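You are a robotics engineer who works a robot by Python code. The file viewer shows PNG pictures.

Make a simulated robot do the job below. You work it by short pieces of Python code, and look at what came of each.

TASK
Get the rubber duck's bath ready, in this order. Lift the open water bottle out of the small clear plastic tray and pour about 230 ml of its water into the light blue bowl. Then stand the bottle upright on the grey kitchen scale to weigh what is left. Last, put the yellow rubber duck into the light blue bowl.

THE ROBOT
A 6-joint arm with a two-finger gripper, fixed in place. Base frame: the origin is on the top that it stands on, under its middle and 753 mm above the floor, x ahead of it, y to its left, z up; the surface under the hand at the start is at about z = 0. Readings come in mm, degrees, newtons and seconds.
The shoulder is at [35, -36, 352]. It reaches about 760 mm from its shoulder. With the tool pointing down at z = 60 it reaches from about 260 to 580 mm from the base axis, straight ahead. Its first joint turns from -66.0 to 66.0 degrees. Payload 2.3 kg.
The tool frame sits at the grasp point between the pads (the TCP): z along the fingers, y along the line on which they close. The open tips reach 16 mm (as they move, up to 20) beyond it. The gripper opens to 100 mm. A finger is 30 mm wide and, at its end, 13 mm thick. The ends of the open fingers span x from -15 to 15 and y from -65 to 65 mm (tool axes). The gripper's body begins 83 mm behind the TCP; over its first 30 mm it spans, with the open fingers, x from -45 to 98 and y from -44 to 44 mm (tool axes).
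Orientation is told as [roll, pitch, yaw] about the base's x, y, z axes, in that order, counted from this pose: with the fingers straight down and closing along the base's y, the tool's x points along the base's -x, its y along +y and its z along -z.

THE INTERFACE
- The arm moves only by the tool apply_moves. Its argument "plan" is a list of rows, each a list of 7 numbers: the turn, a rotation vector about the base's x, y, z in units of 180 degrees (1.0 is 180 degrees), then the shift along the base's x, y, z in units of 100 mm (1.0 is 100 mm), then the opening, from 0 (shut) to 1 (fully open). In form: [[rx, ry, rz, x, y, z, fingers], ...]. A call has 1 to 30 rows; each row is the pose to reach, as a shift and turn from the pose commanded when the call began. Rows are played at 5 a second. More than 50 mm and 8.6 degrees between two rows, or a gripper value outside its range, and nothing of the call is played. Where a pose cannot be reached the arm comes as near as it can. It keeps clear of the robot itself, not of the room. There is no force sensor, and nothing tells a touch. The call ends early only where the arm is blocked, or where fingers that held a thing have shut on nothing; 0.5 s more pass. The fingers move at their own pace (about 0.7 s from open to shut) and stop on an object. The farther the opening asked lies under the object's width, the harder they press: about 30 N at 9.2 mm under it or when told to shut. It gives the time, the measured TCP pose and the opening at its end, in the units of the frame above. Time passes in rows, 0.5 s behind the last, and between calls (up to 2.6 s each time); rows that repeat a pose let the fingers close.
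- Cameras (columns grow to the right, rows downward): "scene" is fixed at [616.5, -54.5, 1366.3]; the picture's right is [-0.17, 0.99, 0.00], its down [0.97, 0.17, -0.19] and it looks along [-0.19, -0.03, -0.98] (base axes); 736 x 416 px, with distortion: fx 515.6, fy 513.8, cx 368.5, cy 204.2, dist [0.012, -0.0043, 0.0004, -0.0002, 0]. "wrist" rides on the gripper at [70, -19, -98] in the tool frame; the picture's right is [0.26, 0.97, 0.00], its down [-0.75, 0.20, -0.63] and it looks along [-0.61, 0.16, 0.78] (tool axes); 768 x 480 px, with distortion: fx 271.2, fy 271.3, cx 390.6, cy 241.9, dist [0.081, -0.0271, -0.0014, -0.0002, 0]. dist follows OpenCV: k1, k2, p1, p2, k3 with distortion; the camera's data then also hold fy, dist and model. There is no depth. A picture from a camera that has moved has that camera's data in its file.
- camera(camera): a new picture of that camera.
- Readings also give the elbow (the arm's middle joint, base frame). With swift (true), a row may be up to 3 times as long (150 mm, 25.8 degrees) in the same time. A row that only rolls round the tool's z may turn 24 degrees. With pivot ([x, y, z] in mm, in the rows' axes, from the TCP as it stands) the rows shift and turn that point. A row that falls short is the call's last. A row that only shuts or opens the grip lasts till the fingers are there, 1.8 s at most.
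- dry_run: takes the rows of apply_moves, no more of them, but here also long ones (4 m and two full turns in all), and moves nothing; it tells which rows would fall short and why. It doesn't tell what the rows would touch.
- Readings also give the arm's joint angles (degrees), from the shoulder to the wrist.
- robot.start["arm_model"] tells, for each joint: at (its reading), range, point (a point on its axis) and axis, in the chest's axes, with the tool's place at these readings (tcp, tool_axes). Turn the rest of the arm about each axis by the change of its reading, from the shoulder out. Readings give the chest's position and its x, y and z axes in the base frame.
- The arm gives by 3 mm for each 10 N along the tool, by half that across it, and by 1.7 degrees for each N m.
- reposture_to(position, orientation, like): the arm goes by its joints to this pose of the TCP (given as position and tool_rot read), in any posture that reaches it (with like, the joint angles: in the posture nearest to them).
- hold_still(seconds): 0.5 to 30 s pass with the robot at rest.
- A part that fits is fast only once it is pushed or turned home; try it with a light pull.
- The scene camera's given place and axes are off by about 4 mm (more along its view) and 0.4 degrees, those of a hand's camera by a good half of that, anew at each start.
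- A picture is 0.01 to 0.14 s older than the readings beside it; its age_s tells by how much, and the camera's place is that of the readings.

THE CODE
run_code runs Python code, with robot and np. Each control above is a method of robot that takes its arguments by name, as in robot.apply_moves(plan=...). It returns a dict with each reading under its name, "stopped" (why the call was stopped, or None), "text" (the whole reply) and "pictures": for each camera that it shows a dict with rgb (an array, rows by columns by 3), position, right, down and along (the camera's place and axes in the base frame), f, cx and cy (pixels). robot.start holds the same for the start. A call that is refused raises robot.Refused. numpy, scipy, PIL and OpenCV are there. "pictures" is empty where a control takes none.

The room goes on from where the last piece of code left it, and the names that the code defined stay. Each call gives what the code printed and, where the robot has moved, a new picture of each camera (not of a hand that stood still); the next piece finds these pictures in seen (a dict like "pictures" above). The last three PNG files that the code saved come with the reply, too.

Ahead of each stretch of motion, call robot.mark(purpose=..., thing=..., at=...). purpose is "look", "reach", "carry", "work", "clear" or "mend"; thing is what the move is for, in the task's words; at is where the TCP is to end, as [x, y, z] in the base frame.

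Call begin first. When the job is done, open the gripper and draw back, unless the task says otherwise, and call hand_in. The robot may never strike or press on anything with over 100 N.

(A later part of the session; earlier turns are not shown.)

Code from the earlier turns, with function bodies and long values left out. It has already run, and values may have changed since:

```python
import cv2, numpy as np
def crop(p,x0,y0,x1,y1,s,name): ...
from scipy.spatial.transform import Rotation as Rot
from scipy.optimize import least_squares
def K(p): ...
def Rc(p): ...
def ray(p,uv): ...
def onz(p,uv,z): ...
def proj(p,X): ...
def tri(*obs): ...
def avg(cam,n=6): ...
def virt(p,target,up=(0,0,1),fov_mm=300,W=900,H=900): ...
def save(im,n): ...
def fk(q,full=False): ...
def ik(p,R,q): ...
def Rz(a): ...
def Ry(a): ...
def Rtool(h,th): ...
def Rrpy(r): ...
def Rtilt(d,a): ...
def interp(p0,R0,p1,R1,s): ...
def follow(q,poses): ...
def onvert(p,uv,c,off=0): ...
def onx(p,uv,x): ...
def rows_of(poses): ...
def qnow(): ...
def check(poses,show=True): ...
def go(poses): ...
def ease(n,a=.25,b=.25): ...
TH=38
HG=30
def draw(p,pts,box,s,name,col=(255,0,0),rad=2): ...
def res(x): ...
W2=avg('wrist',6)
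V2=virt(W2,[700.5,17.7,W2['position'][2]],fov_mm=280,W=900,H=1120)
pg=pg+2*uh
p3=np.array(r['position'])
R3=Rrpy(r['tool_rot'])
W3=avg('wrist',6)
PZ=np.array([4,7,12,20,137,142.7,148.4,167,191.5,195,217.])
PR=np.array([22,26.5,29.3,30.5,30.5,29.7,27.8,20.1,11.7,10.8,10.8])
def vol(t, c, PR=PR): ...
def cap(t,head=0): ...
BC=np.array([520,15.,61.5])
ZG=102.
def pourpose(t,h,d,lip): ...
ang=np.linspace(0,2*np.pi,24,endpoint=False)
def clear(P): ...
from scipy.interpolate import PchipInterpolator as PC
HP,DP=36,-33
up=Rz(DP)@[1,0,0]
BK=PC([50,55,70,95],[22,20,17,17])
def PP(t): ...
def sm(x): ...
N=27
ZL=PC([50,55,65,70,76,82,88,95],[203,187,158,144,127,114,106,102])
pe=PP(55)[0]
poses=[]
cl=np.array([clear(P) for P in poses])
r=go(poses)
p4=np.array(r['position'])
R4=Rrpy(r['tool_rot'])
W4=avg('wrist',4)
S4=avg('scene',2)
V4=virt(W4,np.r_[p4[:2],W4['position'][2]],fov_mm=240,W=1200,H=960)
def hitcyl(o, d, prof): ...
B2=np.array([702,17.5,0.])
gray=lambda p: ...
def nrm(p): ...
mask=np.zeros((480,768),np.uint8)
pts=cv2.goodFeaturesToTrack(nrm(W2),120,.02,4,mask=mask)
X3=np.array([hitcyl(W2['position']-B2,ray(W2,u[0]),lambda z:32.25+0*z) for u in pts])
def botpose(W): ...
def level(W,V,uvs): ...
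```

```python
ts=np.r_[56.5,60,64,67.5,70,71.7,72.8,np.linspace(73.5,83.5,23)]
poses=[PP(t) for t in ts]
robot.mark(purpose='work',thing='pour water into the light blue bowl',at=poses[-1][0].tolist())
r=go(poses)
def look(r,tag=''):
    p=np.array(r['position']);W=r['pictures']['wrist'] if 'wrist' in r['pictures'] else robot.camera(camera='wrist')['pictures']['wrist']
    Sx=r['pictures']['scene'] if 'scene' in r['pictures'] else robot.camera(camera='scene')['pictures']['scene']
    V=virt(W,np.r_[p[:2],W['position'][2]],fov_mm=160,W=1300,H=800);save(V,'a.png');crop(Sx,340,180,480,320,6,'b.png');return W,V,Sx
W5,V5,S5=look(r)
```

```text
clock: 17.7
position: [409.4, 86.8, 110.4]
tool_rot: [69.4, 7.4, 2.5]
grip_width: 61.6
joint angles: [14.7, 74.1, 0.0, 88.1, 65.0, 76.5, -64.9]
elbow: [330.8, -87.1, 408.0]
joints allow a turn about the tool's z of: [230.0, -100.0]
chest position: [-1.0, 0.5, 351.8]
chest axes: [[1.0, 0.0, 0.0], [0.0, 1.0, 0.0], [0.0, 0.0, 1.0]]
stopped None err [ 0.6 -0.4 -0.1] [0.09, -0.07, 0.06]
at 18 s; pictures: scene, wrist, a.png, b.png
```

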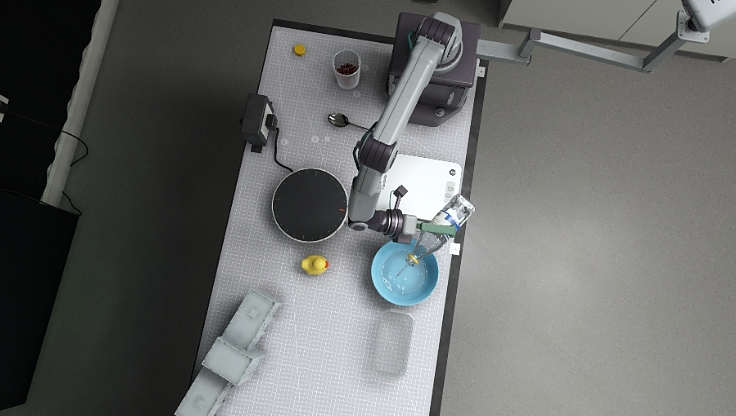

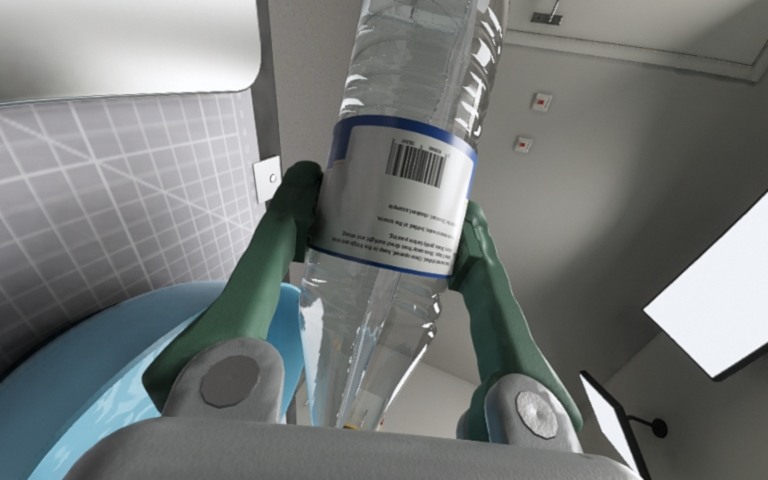

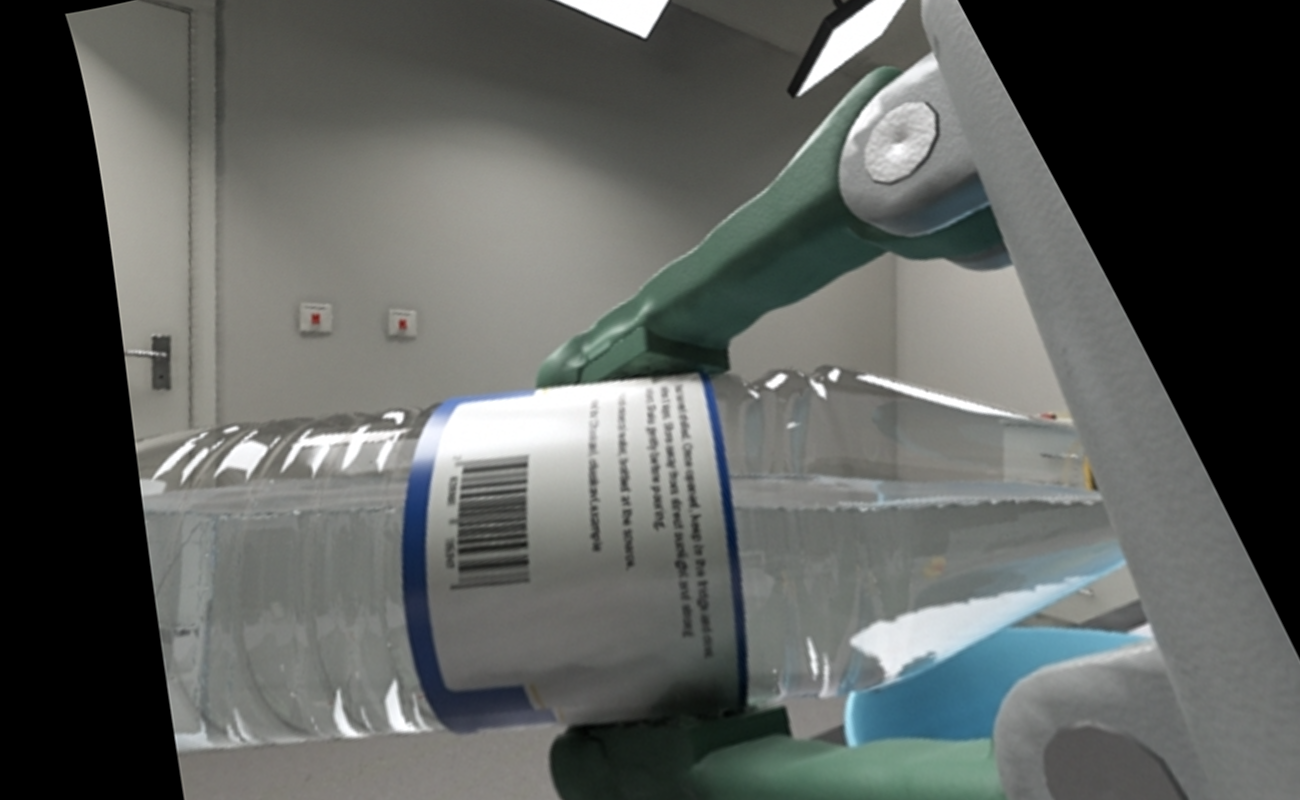

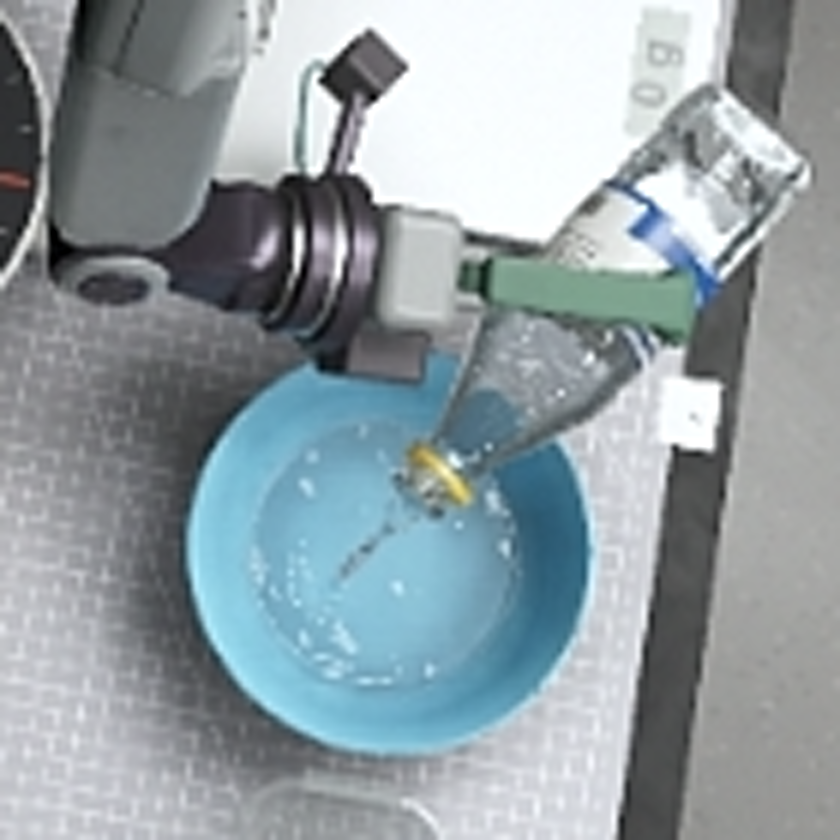

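```python
level(W5,V5,[(180,512),(250,513),(380,512),(760,508),(850,507),(1000,503)])
rr_=robot.camera(camera='wrist');print(rr_['text'][:200])
W6,V6,S6=look(dict(position=r['position'],pictures=rr_['pictures']))
```

```text
(180, 512) [-29.   -9.3  30.4] c 17.9 V 324.8 head 6.7
(250, 513) [-28.6 -10.6  41.8] c 17.9 V 324.8 head 6.7
(380, 512) [-27.9 -12.3  62.4] c 18.3 V 328.5 head 7.1
(760, 508) [-25.5 -16.7 119.9] c 19.4 V 339.5 head 8.2
(850, 507) [-24.8 -17.7 133. ] c 19.6 V 341.9 head 8.4
(1000, 503) [-18.2 -15.  158.4] c 19.2 V 337.5 head 8.0
tilt 84.2 fit 0.28
taken
at 21 s; pictures: a.png, b.png
```

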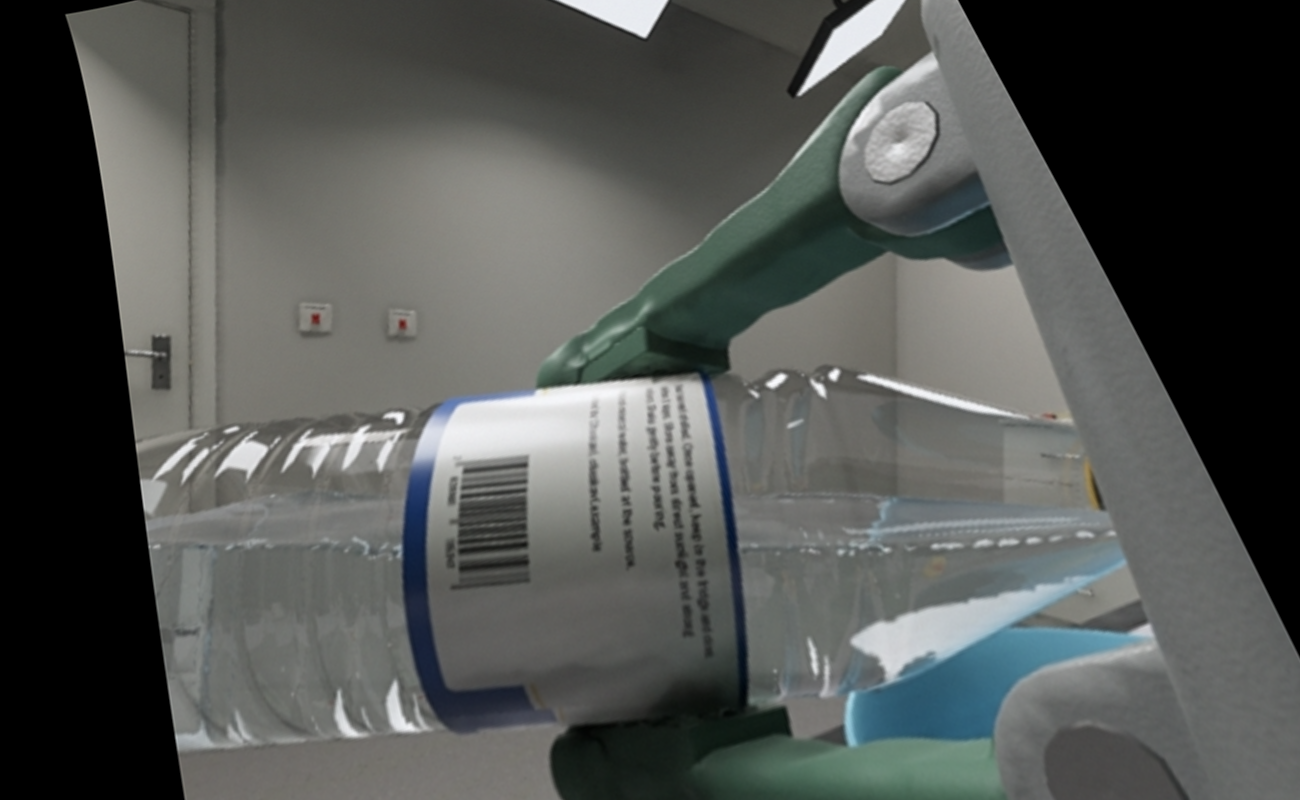

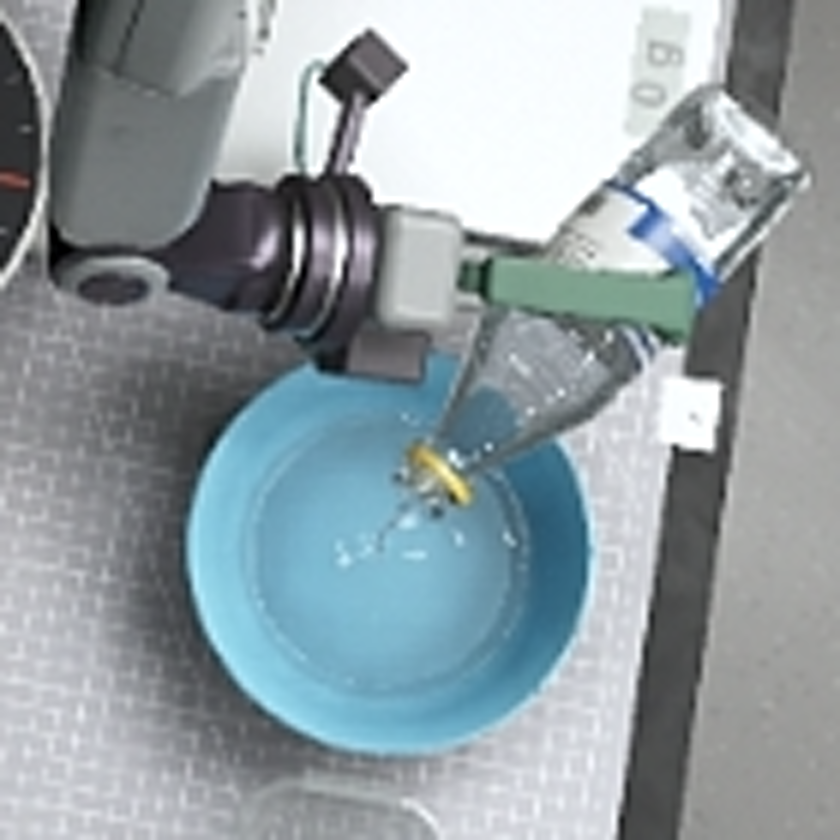

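```python
from scipy.optimize import brentq
def overlay(W,V,name,Vs=(270,240,210,180,165,150)):
    Rb,tb,e=botpose(W);t=np.degrees(np.arccos(Rb[2,2]));im=V['rgb'].copy()
    a=np.linspace(np.pi/2+.3,2*np.pi-.3,1500)
    for Vv in Vs:
        c=brentq(lambda c:vol(t,c)-Vv,-60,230)
        for z in (35,55,125,140,155):
            rr=np.interp(z,PZ,PR);X=np.c_[rr*np.cos(a),rr*np.sin(a),z+0*a]@Rb.T
            near=((X-Rb@[0,0,z])@(V['position']-tb-Rb@[0,0,z]))>0
            k=np.argmin(np.abs(X[:,2]-c)+1e3*~near)
            if abs(X[k,2]-c)>.3:continue
            u=proj(V,X[k]+tb).round().astype(int);col=(255,0,0) if Vv==165 else (255,255,0)
            cv2.line(im,(u[0]-7,u[1]),(u[0]+7,u[1]),col,1)
            if z in(55,125):cv2.putText(im,str(Vv),(u[0]+10,u[1]+4),0,.4,col,1)
    save(im[350:],name);print(name,'tilt',round(t,2),'cap',round(cap(t)))
print('second');level(W6,V6,[(180,546),(250,546),(380,549),(760,549),(850,549),(1000,542)])
rr_=robot.camera(camera='wrist');W7,V7,S7=look(dict(position=r['position'],pictures={**rr_['pictures'],'scene':S6}))
poses=[PP(t) for t in np.linspace(83.5,86,7)[1:]]
r=go(poses);W8,V8,S8=look(r)
overlay(W7,V7,'a.png');overlay(W8,V8,'c.png')
```

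```text
second
(180, 546) [-26.9 -14.3  31.3] c 13.0 V 271.2 head 1.4
(250, 546) [-26.4 -15.2  42.4] c 13.2 V 272.9 head 1.5
(380, 549) [-25.2 -17.2  62.6] c 13.0 V 271.0 head 1.3
(760, 549) [-21.8 -21.3 119. ] c 13.5 V 276.5 head 1.9
(850, 549) [-20.9 -22.2 132.1] c 13.6 V 277.5 head 2.0
(1000, 542) [-14.3 -19.5 157. ] c 13.3 V 273.8 head 1.6
tilt 84.07 fit 0.32
clock: 27.0
position: [408.7, 87.0, 113.3]
tool_rot: [70.7, 9.2, 2.7]
grip_width: 61.6
joint angles: [14.8, 74.7, 0.0, 87.1, 64.6, 78.1, -63.0]
elbow: [332.8, -88.0, 405.9]
joints allow a turn about the tool's z of: [230.0, -110.0]
chest position: [-1.0, 0.5, 351.8]
chest axes: [[1.0, 0.0, 0.0], [0.0, 1.0, 0.0], [0.0, 0.0, 1.0]]
stopped None err [-0.1 -0.2  1.3] [-0.07, -0.31, 0.07]
a.png tilt 84.08 cap 257
c.png tilt 86.31 cap 206
at 28 s; pictures: scene, wrist, b.png, a.png, c.png
```

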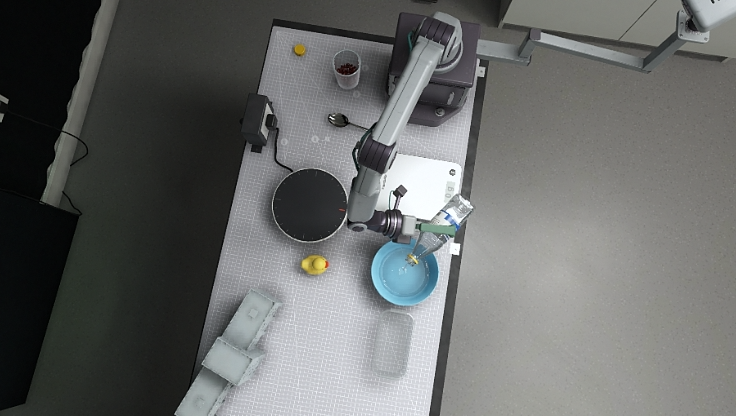

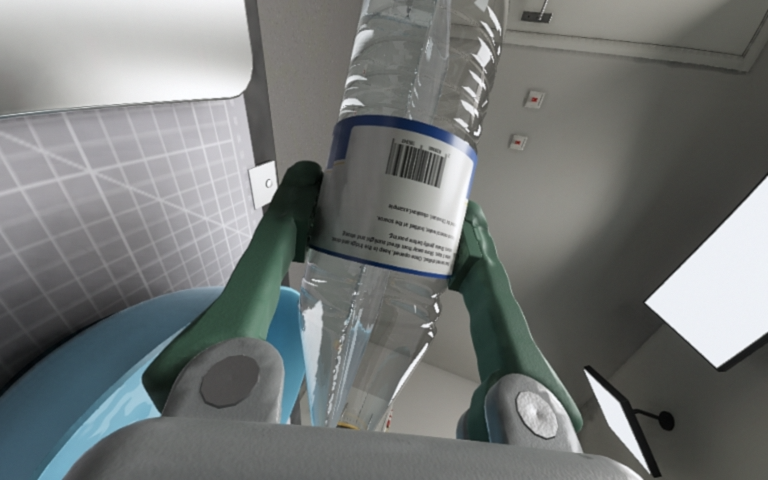

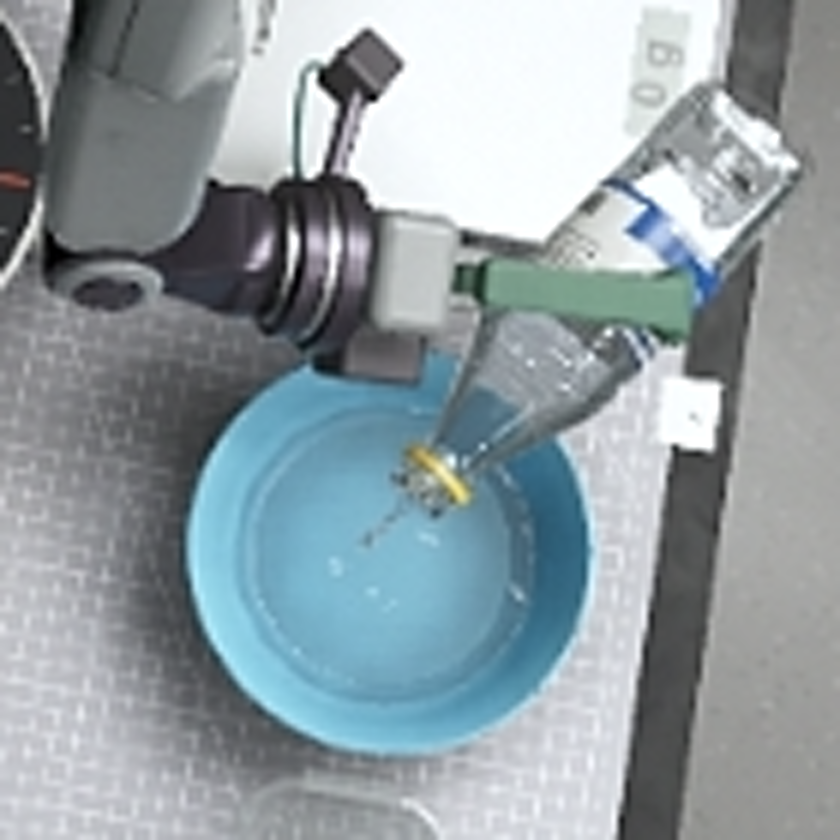

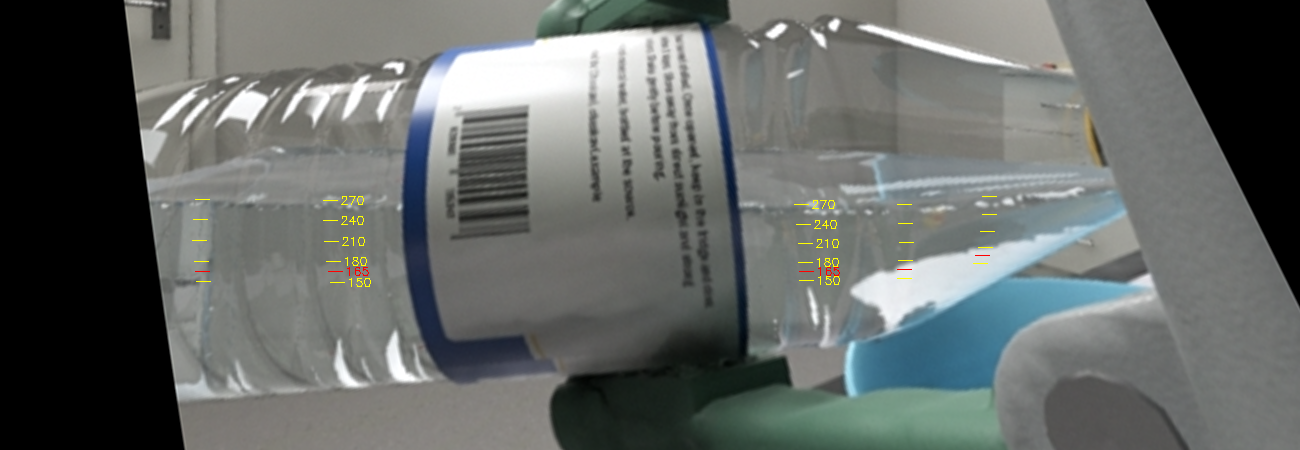

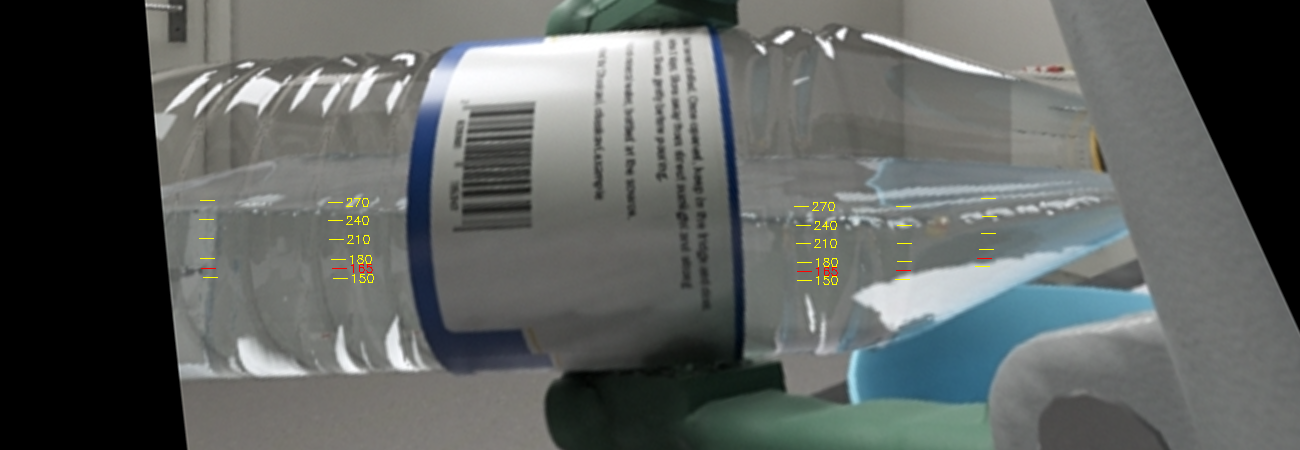

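```python
poses=[PP(t) for t in np.linspace(86,88.0,5)[1:]]
robot.mark(purpose='work',thing='pour water into the light blue bowl',at=poses[-1][0].tolist())
r=go(poses);W9,V9,S9=look(r);overlay(W9,V9,'a.png')
```

```text
clock: 29.0
position: [410.6, 87.0, 114.8]
tool_rot: [71.7, 11.1, 2.9]
grip_width: 61.6
joint angles: [14.8, 75.4, 0.0, 85.7, 64.3, 79.6, -60.5]
elbow: [333.7, -86.8, 401.7]
joints allow a turn about the tool's z of: [230.0, -110.0]
chest position: [-1.0, 0.5, 351.8]
chest axes: [[1.0, 0.0, 0.0], [0.0, 1.0, 0.0], [0.0, 0.0, 1.0]]
stopped None err [ 1.6 -0.1  0.8] [-0.26, -0.04, 0.09]
a.png tilt 88.62 cap 154
at 30 s; pictures: scene, wrist, b.png, a.png
```

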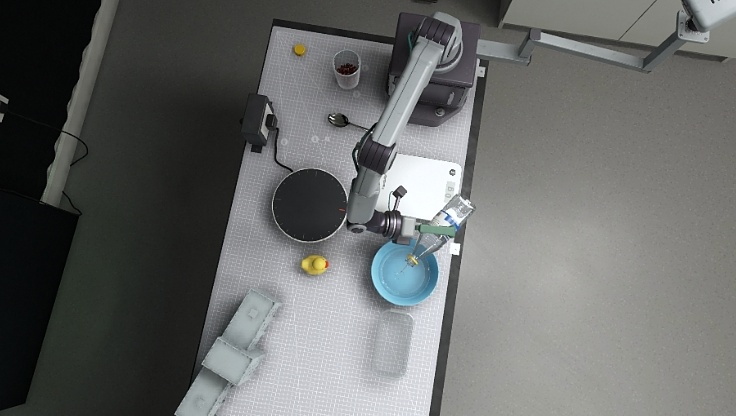

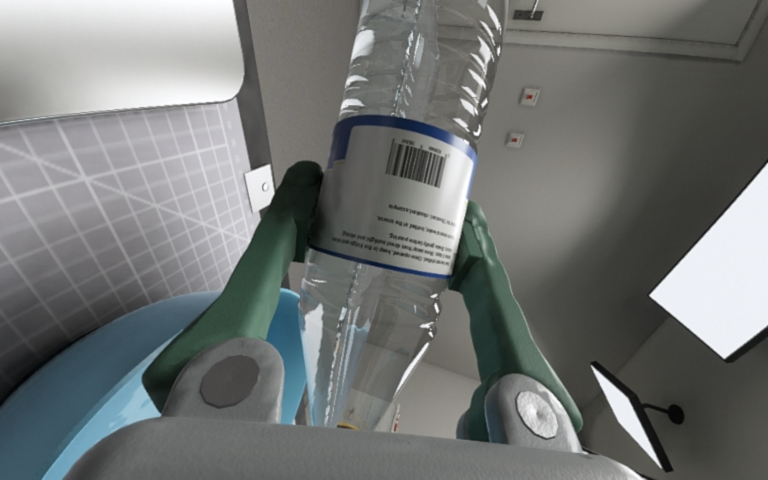

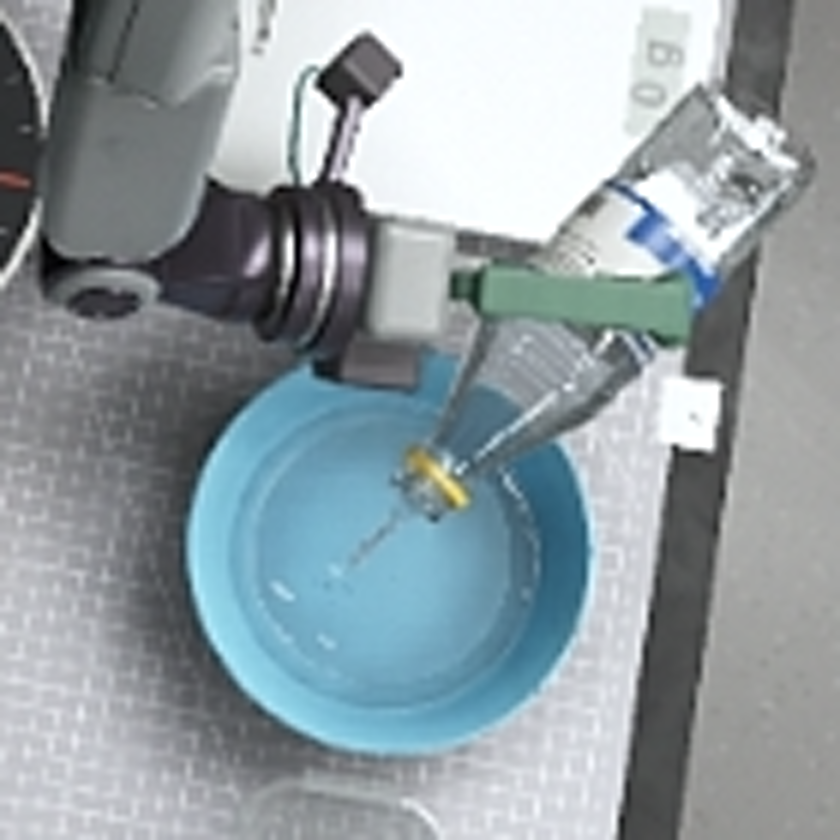

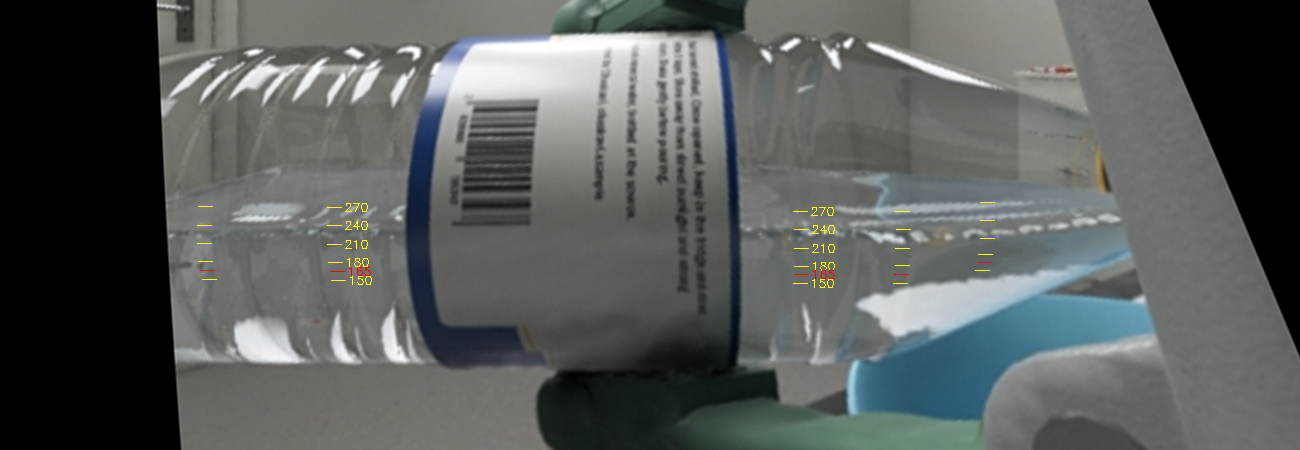

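```python
h=robot.hold_still(seconds=0.5);print(h['clock'])
if 32.7-h['clock']>=0.5:
    h=robot.hold_still(seconds=float(32.7-h['clock']));print(h['clock'])
poses=[PP(t) for t in (86.5,83.5,79.5,75,70.5,67,65)]
robot.mark(purpose='work',thing='end the pour into the light blue bowl',at=poses[-1][0].tolist())
r=go(poses);W10,V10,S10=look(r);overlay(W10,V10,'a.png',(210,180,165,150,120))
```

```text
33.0
clock: 35.1
position: [414.2, 84.6, 120.0]
tool_rot: [58.6, -7.7, 2.4]
grip_width: 61.6
joint angles: [13.6, 64.3, 0.0, 100.3, 70.4, 63.0, -81.9]
elbow: [317.5, -75.5, 456.9]
joints allow a turn about the tool's z of: [250.0, -90.0]
chest position: [-1.0, 0.5, 351.8]
chest axes: [[1.0, 0.0, 0.0], [0.0, 1.0, 0.0], [0.0, 0.0, 1.0]]
stopped None err [ 0.5  0.6 -0.3] [-0.01, -0.05, -0.05]
a.png tilt 65.68 cap 458
at 35 s; pictures: scene, wrist, b.png, a.png
```

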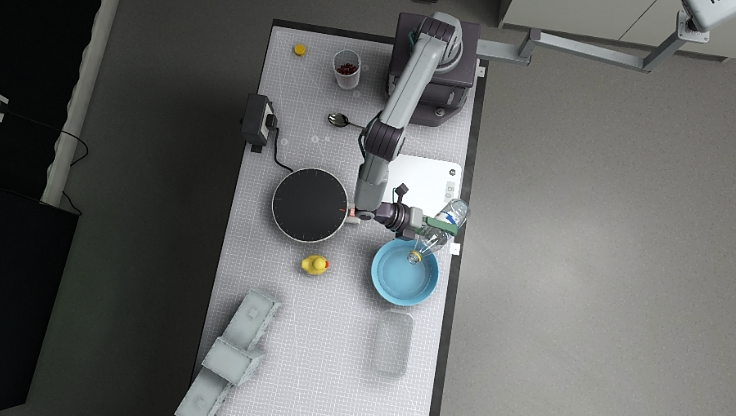

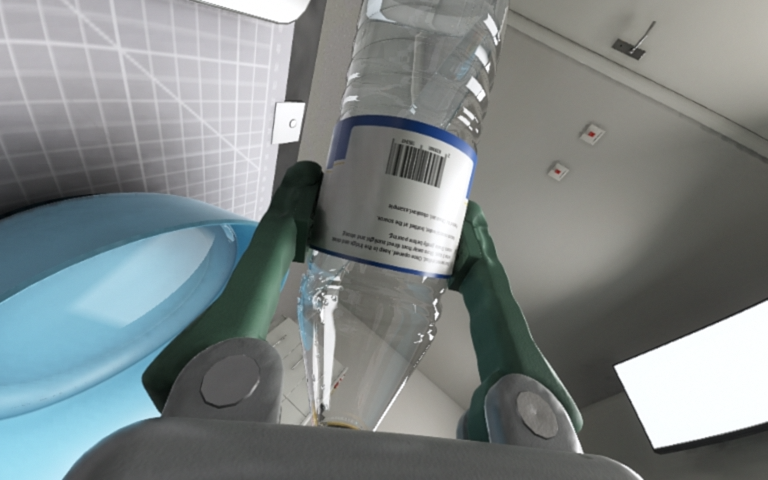

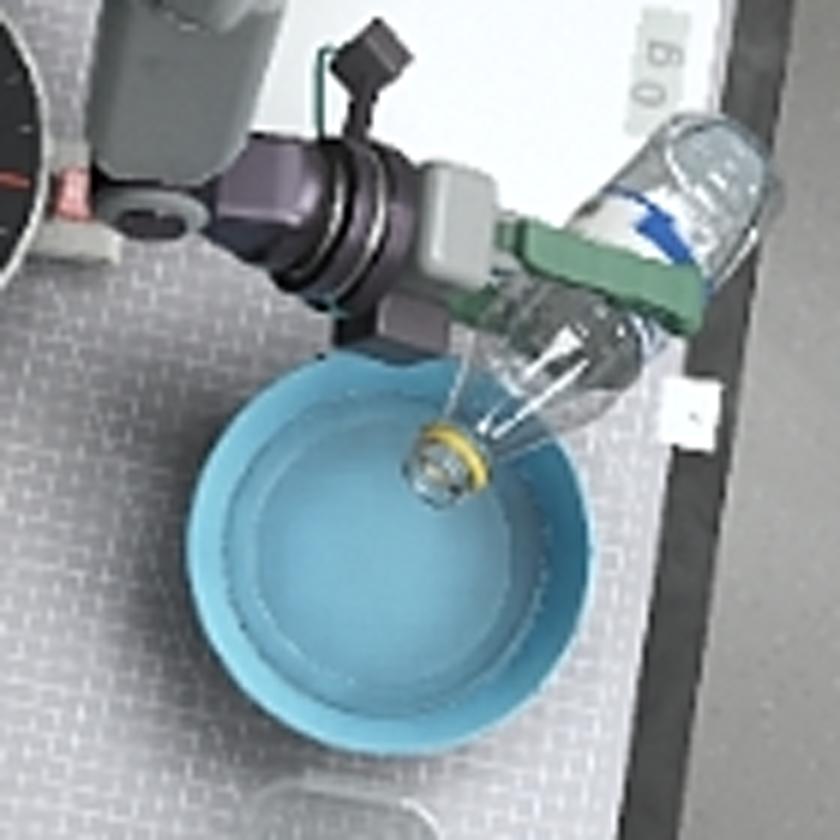

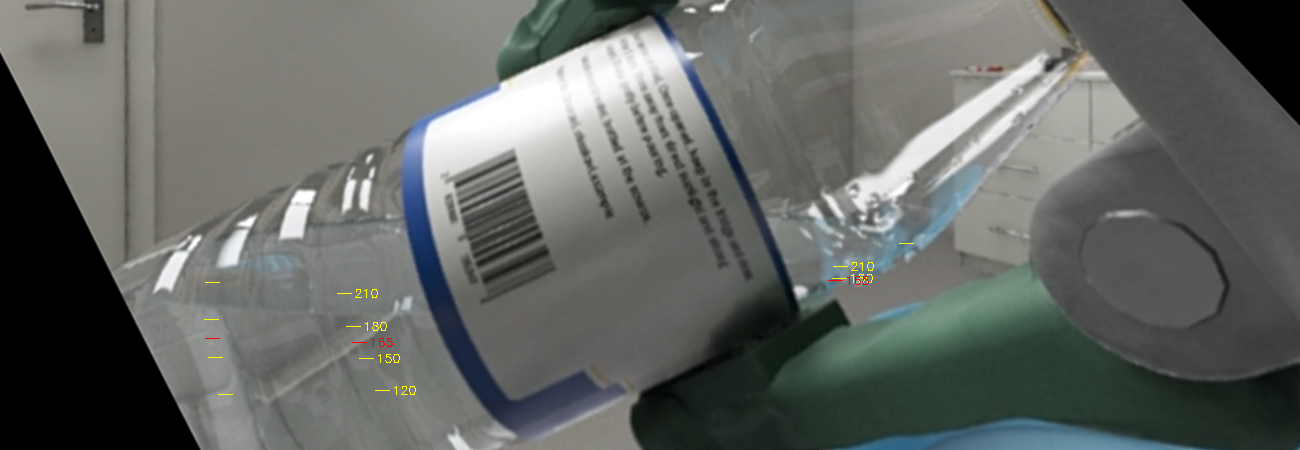

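```python
W11=avg('wrist',6);S11=avg('scene',3)
_,V11,_=look(dict(position=r['position'],pictures=dict(wrist=W11,scene=S11)))
def enh(im,lo=70,hi=180):return np.clip((im.astype(float)-lo)/(hi-lo)*255,0,255).astype(np.uint8)
Ve=dict(V11);Ve['rgb']=enh(V11['rgb']);overlay(W11,Ve,'a.png',(210,180,165,150,120))
crop(enh(W11['rgb']),320,0,520,150,6,'c.png')
```

```text
a.png tilt 65.68 cap 458
at 35 s; pictures: b.png, a.png, c.png
```

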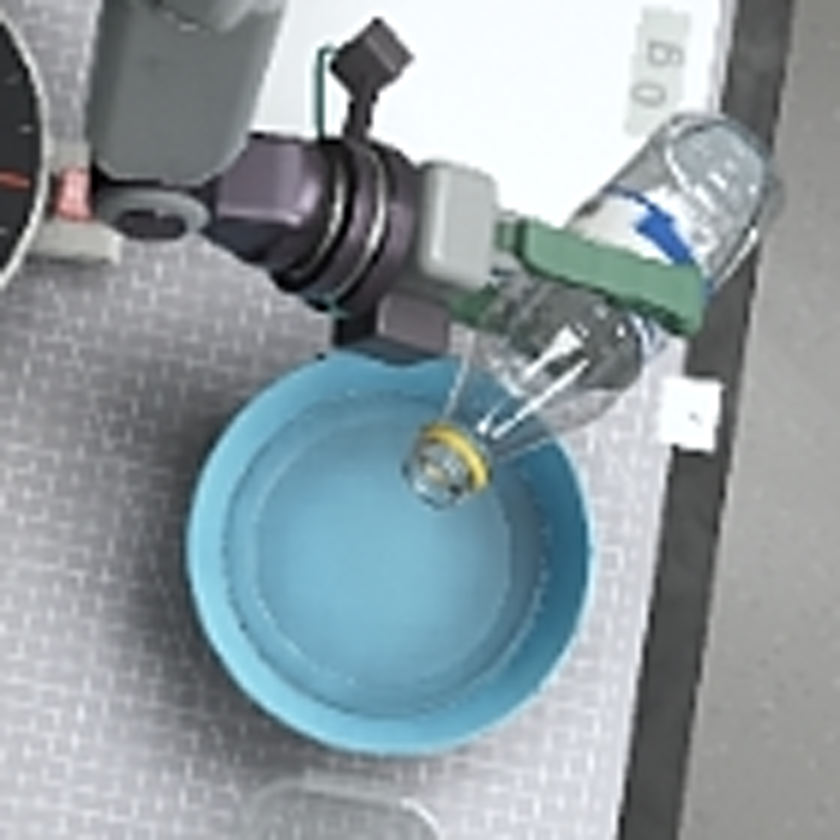

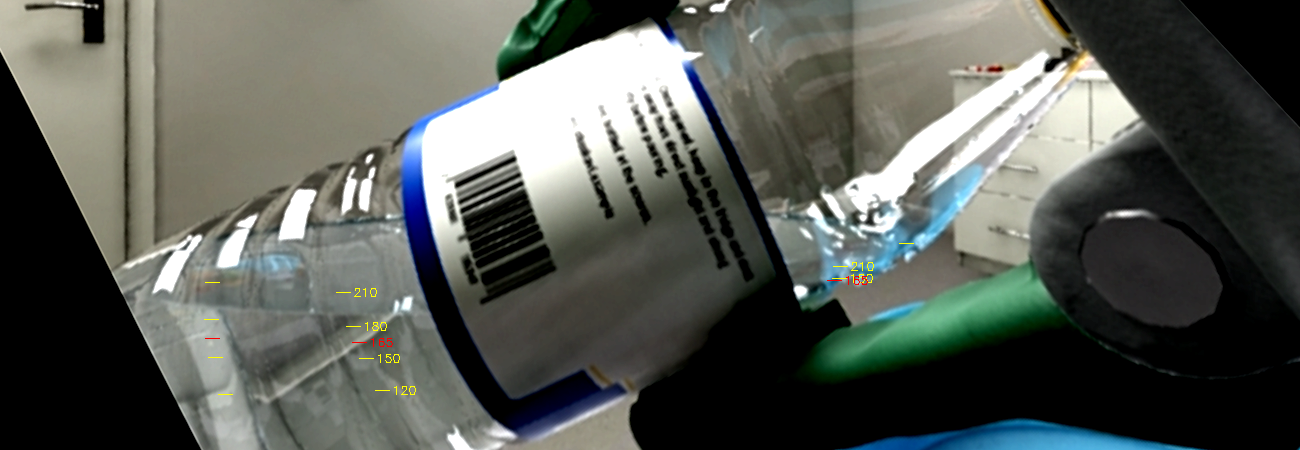

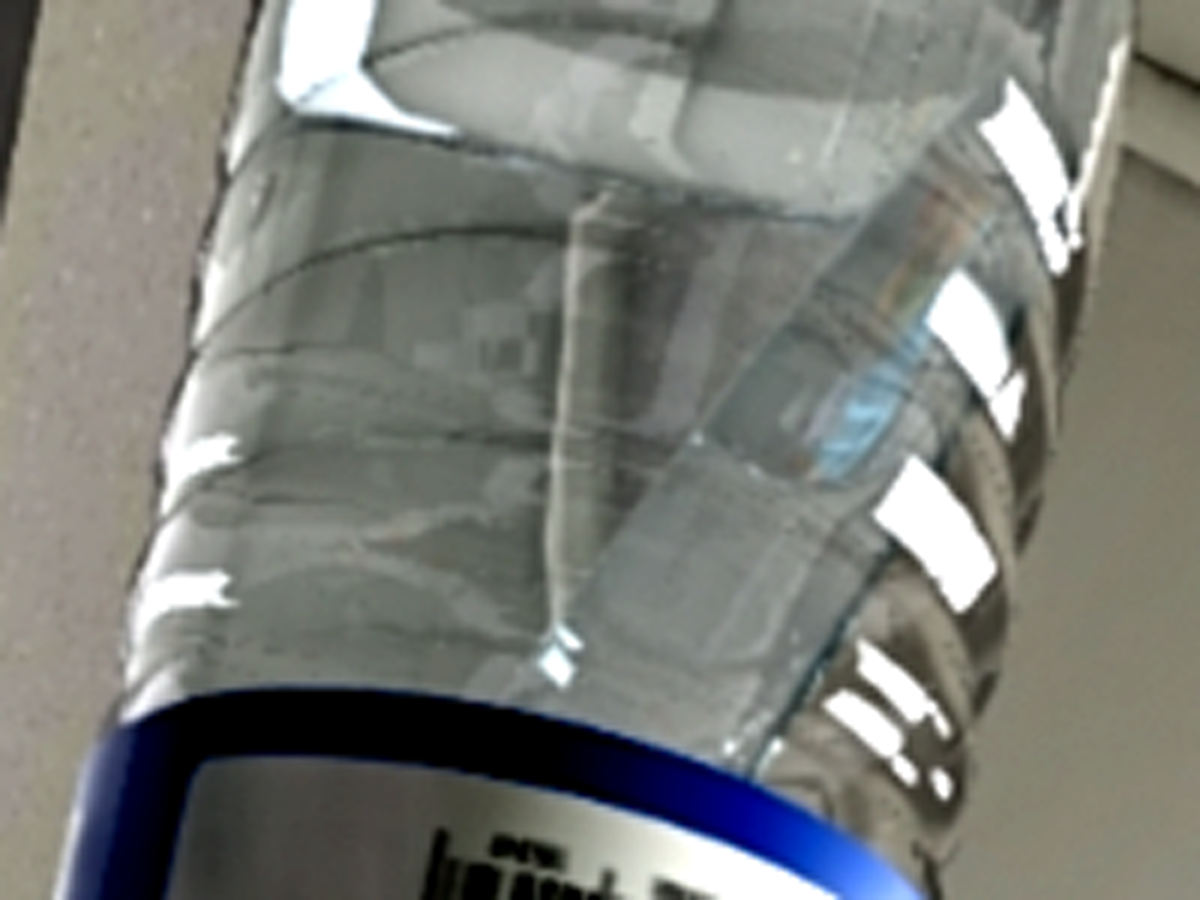

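```python
def outline(W,V,Vv,name,pose=None):
    Rb,tb=pose or botpose(W)[:2];t=np.degrees(np.arccos(Rb[2,2]));im=enh(V['rgb'],50,200).copy();o=Rb.T@(V['position']-tb)
    for z in np.arange(20,140,6):
        rr=32.25 if 63.6<z<115 else 31.05;D=np.hypot(*o[:2]);a0=np.arctan2(o[1],o[0])
        for s in(-1,1):
            a=a0+s*np.arccos(rr/D);u=proj(V,tb+Rb@[rr*np.cos(a),rr*np.sin(a),z]).round().astype(int);cv2.circle(im,tuple(map(int,u)),1,(0,255,0),-1)
    c=brentq(lambda c:vol(t,c)-Vv,-60,230);a=np.linspace(0,2*np.pi,3000)
    for z in np.arange(10,200,3):
        rr=np.interp(z,PZ,PR);X=np.c_[rr*np.cos(a),rr*np.sin(a),z+0*a]@Rb.T
        for k in np.where(np.diff(np.sign(X[:,2]-c)))[0]:
            u=proj(V,X[k]+tb).round().astype(int);cv2.circle(im,tuple(map(int,u)),1,(255,0,0),-1)
    save(im[300:],name)
outline(W11,V11,191,'a.png');outline(W9,V9,222,'b.png');outline(W7,V7,260,'c.png')
```

```text
at 35 s; pictures: a.png, b.png, c.png
```

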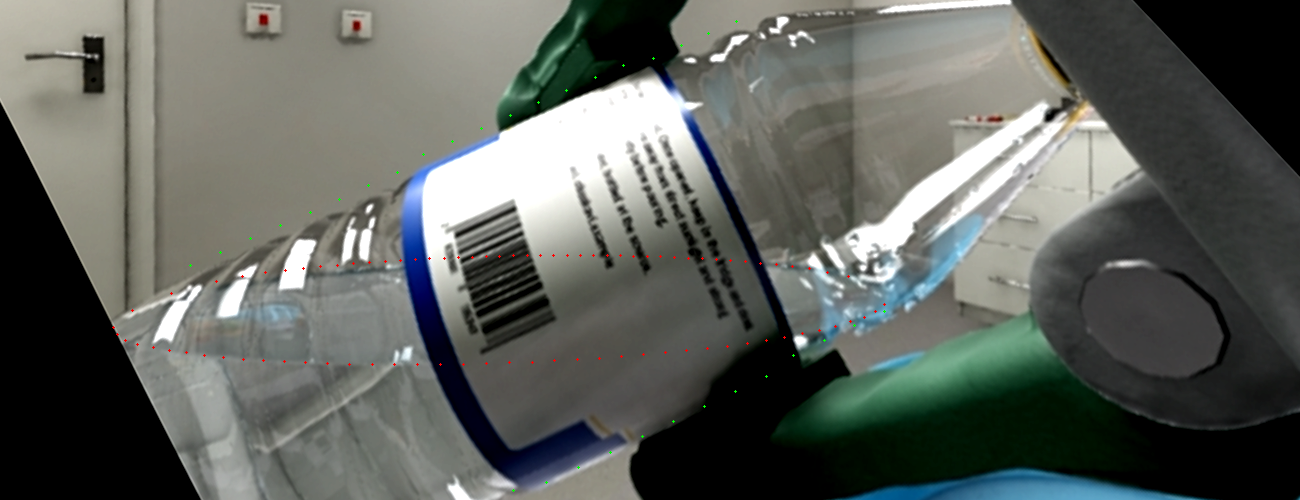

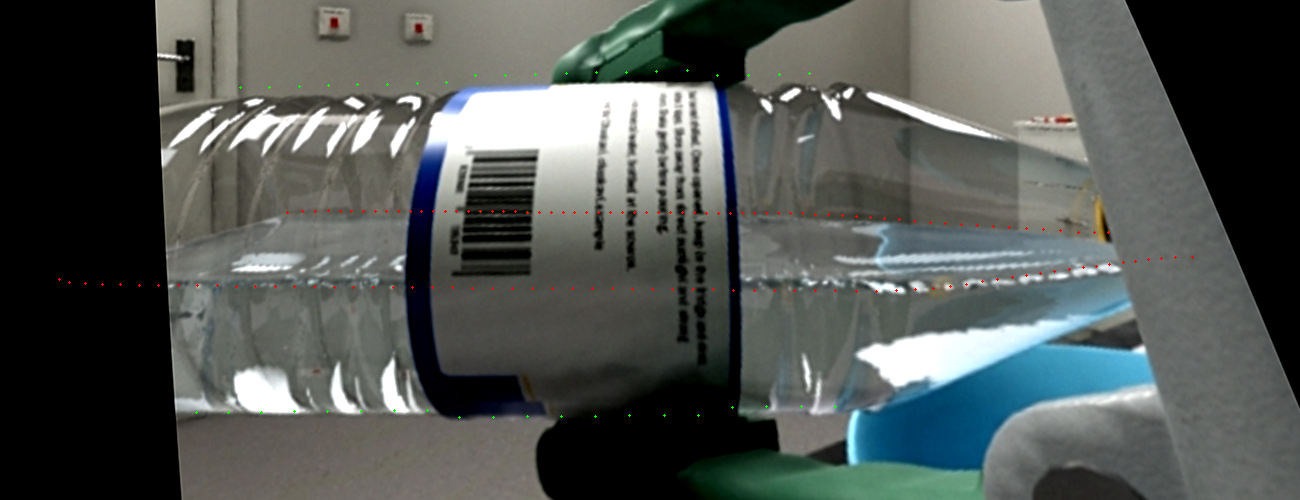

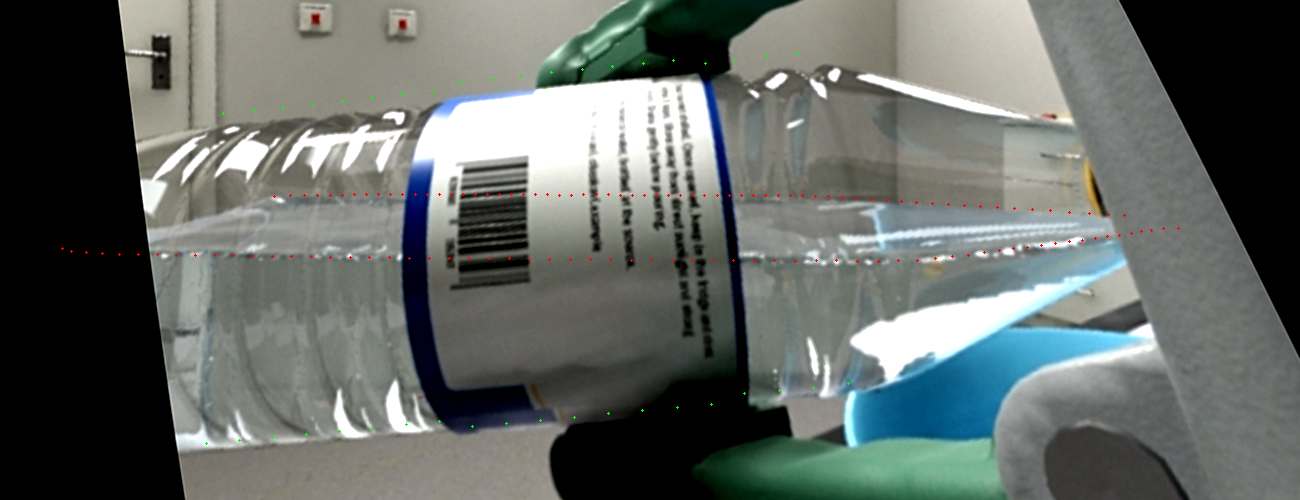

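```python
def raydist(o,d):  # distance of a ray from the z axis
    return abs(o[0]*d[1]-o[1]*d[0])/np.hypot(d[0],d[1])
def refit(W,V,sil):
    Rb,tb,_=botpose(W)
    def mk(x):
        R=Rb@Rot.from_rotvec([x[0]/100,x[1]/100,0]).as_matrix();return R,tb+Rb@[x[2],x[3],90]-R@[0,0,90]
    def res(x):
        R,t=mk(x);return [raydist(R.T@(V['position']-t),R.T@ray(V,(u,v)))-rr for u,v,rr in sil]+[x[0]*.3,x[1]*.3]
    f=least_squares(res,np.zeros(4));print('refit',f.x,f.fun);return f.x
sil9=[(470,387,32.4),(540,385,32.4),(700,382,32.4),(470,717,32.4),(540,717,32.4),(260,397,31.2),(345,394,31.2),(810,385,31.2),(260,713,31.2),(350,713,31.2),(780,712,31.2)]
x9=refit(W9,V9,sil9)
sil7=[(470,396,32.4),(530,390,32.4),(690,373,32.4),(470,732,32.4),(545,724,32.4),(340,413,31.2),(790,370,31.2),(250,743,31.2),(350,735,31.2),(790,696,31.2)]
x7=refit(W7,V7,sil7)
XC=(x9+x7)/2
_bp=botpose
def botpose(W):
    Rb,tb,e=_bp(W);x=XC;R=Rb@Rot.from_rotvec([x[0]/100,x[1]/100,0]).as_matrix();return R,tb+Rb@[x[2],x[3],90]-R@[0,0,90],e
def levelfar(W,V,uvs):
    Rb,tb,e=botpose(W);t=np.degrees(np.arccos(Rb[2,2]))
    for uv in uvs:
        d=Rb.T@ray(V,uv);X=hitcyl(Rb.T@(V['position']-tb)+d*280,-d,lambda z:np.interp(z,PZ,PR));c=(Rb@X)[2];print('far',uv,X,round(vol(t,c),1))
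print('55');level(W4,V4,[(640,480),(780,477)])
print('W7');level(W7,V7,[(250,554),(380,556),(780,558),(880,560)]);levelfar(W7,V7,[(380,500),(800,501)])
print('W9');level(W9,V9,[(250,584),(380,586),(780,588),(900,590)]);levelfar(W9,V9,[(380,519),(800,521)])
print('now');level(W11,V11,[(210,656),(280,661),(350,663)]);levelfar(W11,V11,[(395,566),(780,564)])
outline(W11,V11,191,'a.png')
crop(enh(W11['rgb'],90,230),0,170,290,480,3.5,'b.png');crop(S11,365,232,445,312,11,'c.png')
```

```text
refit [0.5 0.1 4.2 1.3] [-0.1  0.  -0.1 -0.3 -0.3 -0.1  0.2  0.1  0.1  0.2  0.3  0.2  0. ]
refit [0.3 0.5 4.8 0.9] [-0.1 -0.1  0.1  0.1 -0.1  0.2 -0.1 -0.   0.1  0.   0.1  0.1]
55
(640, 480) [-30.1  -4.6 120.5] c 83.5 V 401.4 head -28.5
(780, 477) [-22.4 -18.7 144.1] c 84.1 V 403.7 head -27.9
tilt 56.13 fit 0.28
W7
(250, 554) [-26.6 -14.9  39.4] c 13.1 V 277.6 head 2.6
(380, 556) [-25.5 -16.7  60.4] c 13.1 V 277.1 head 2.5
(780, 558) [-21.8 -21.3 122.5] c 13.4 V 280.1 head 2.8
(880, 560) [-20.5 -22.5 137.6] c 13.1 V 277.6 head 2.6
tilt 84.36 fit 0.29
far (380, 500) [13.5 27.3 32.4] 265.2
far (800, 501) [ 21.8  20.8 139.1] 265.1
W9
(250, 584) [-21.1 -22.   39.4] c 2.1 V 241.1 head 8.8
(380, 586) [-20.7 -22.4  60.2] c 2.0 V 239.7 head 8.6
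(780, 588) [-20.  -23.  122.6] c 2.2 V 242.1 head 8.9
(900, 590) [-19.1 -23.  141.1] c 1.9 V 238.6 head 8.5
tilt 88.9 fit 0.25
far (380, 519) [20.4 22.6 30.4] 219.7
far (800, 521) [ 21.6  21.1 139.2] 221.5
now
(210, 656) [-29.8  -6.2  30.9] c 29.3 V 192.2 head -49.3
(280, 661) [-28.2 -11.6  42.2] c 29.5 V 193.7 head -49.0
(350, 663) [-26.  -15.9  52.6] c 29.7 V 195.1 head -48.8
tilt 65.96 fit 0.31
far (395, 566) [ 7.3 29.6 39.9] 191.2
far (780, 564) [ 30.5  -0.2 125.7] 198.5
at 35 s; pictures: a.png, b.png, c.png
```

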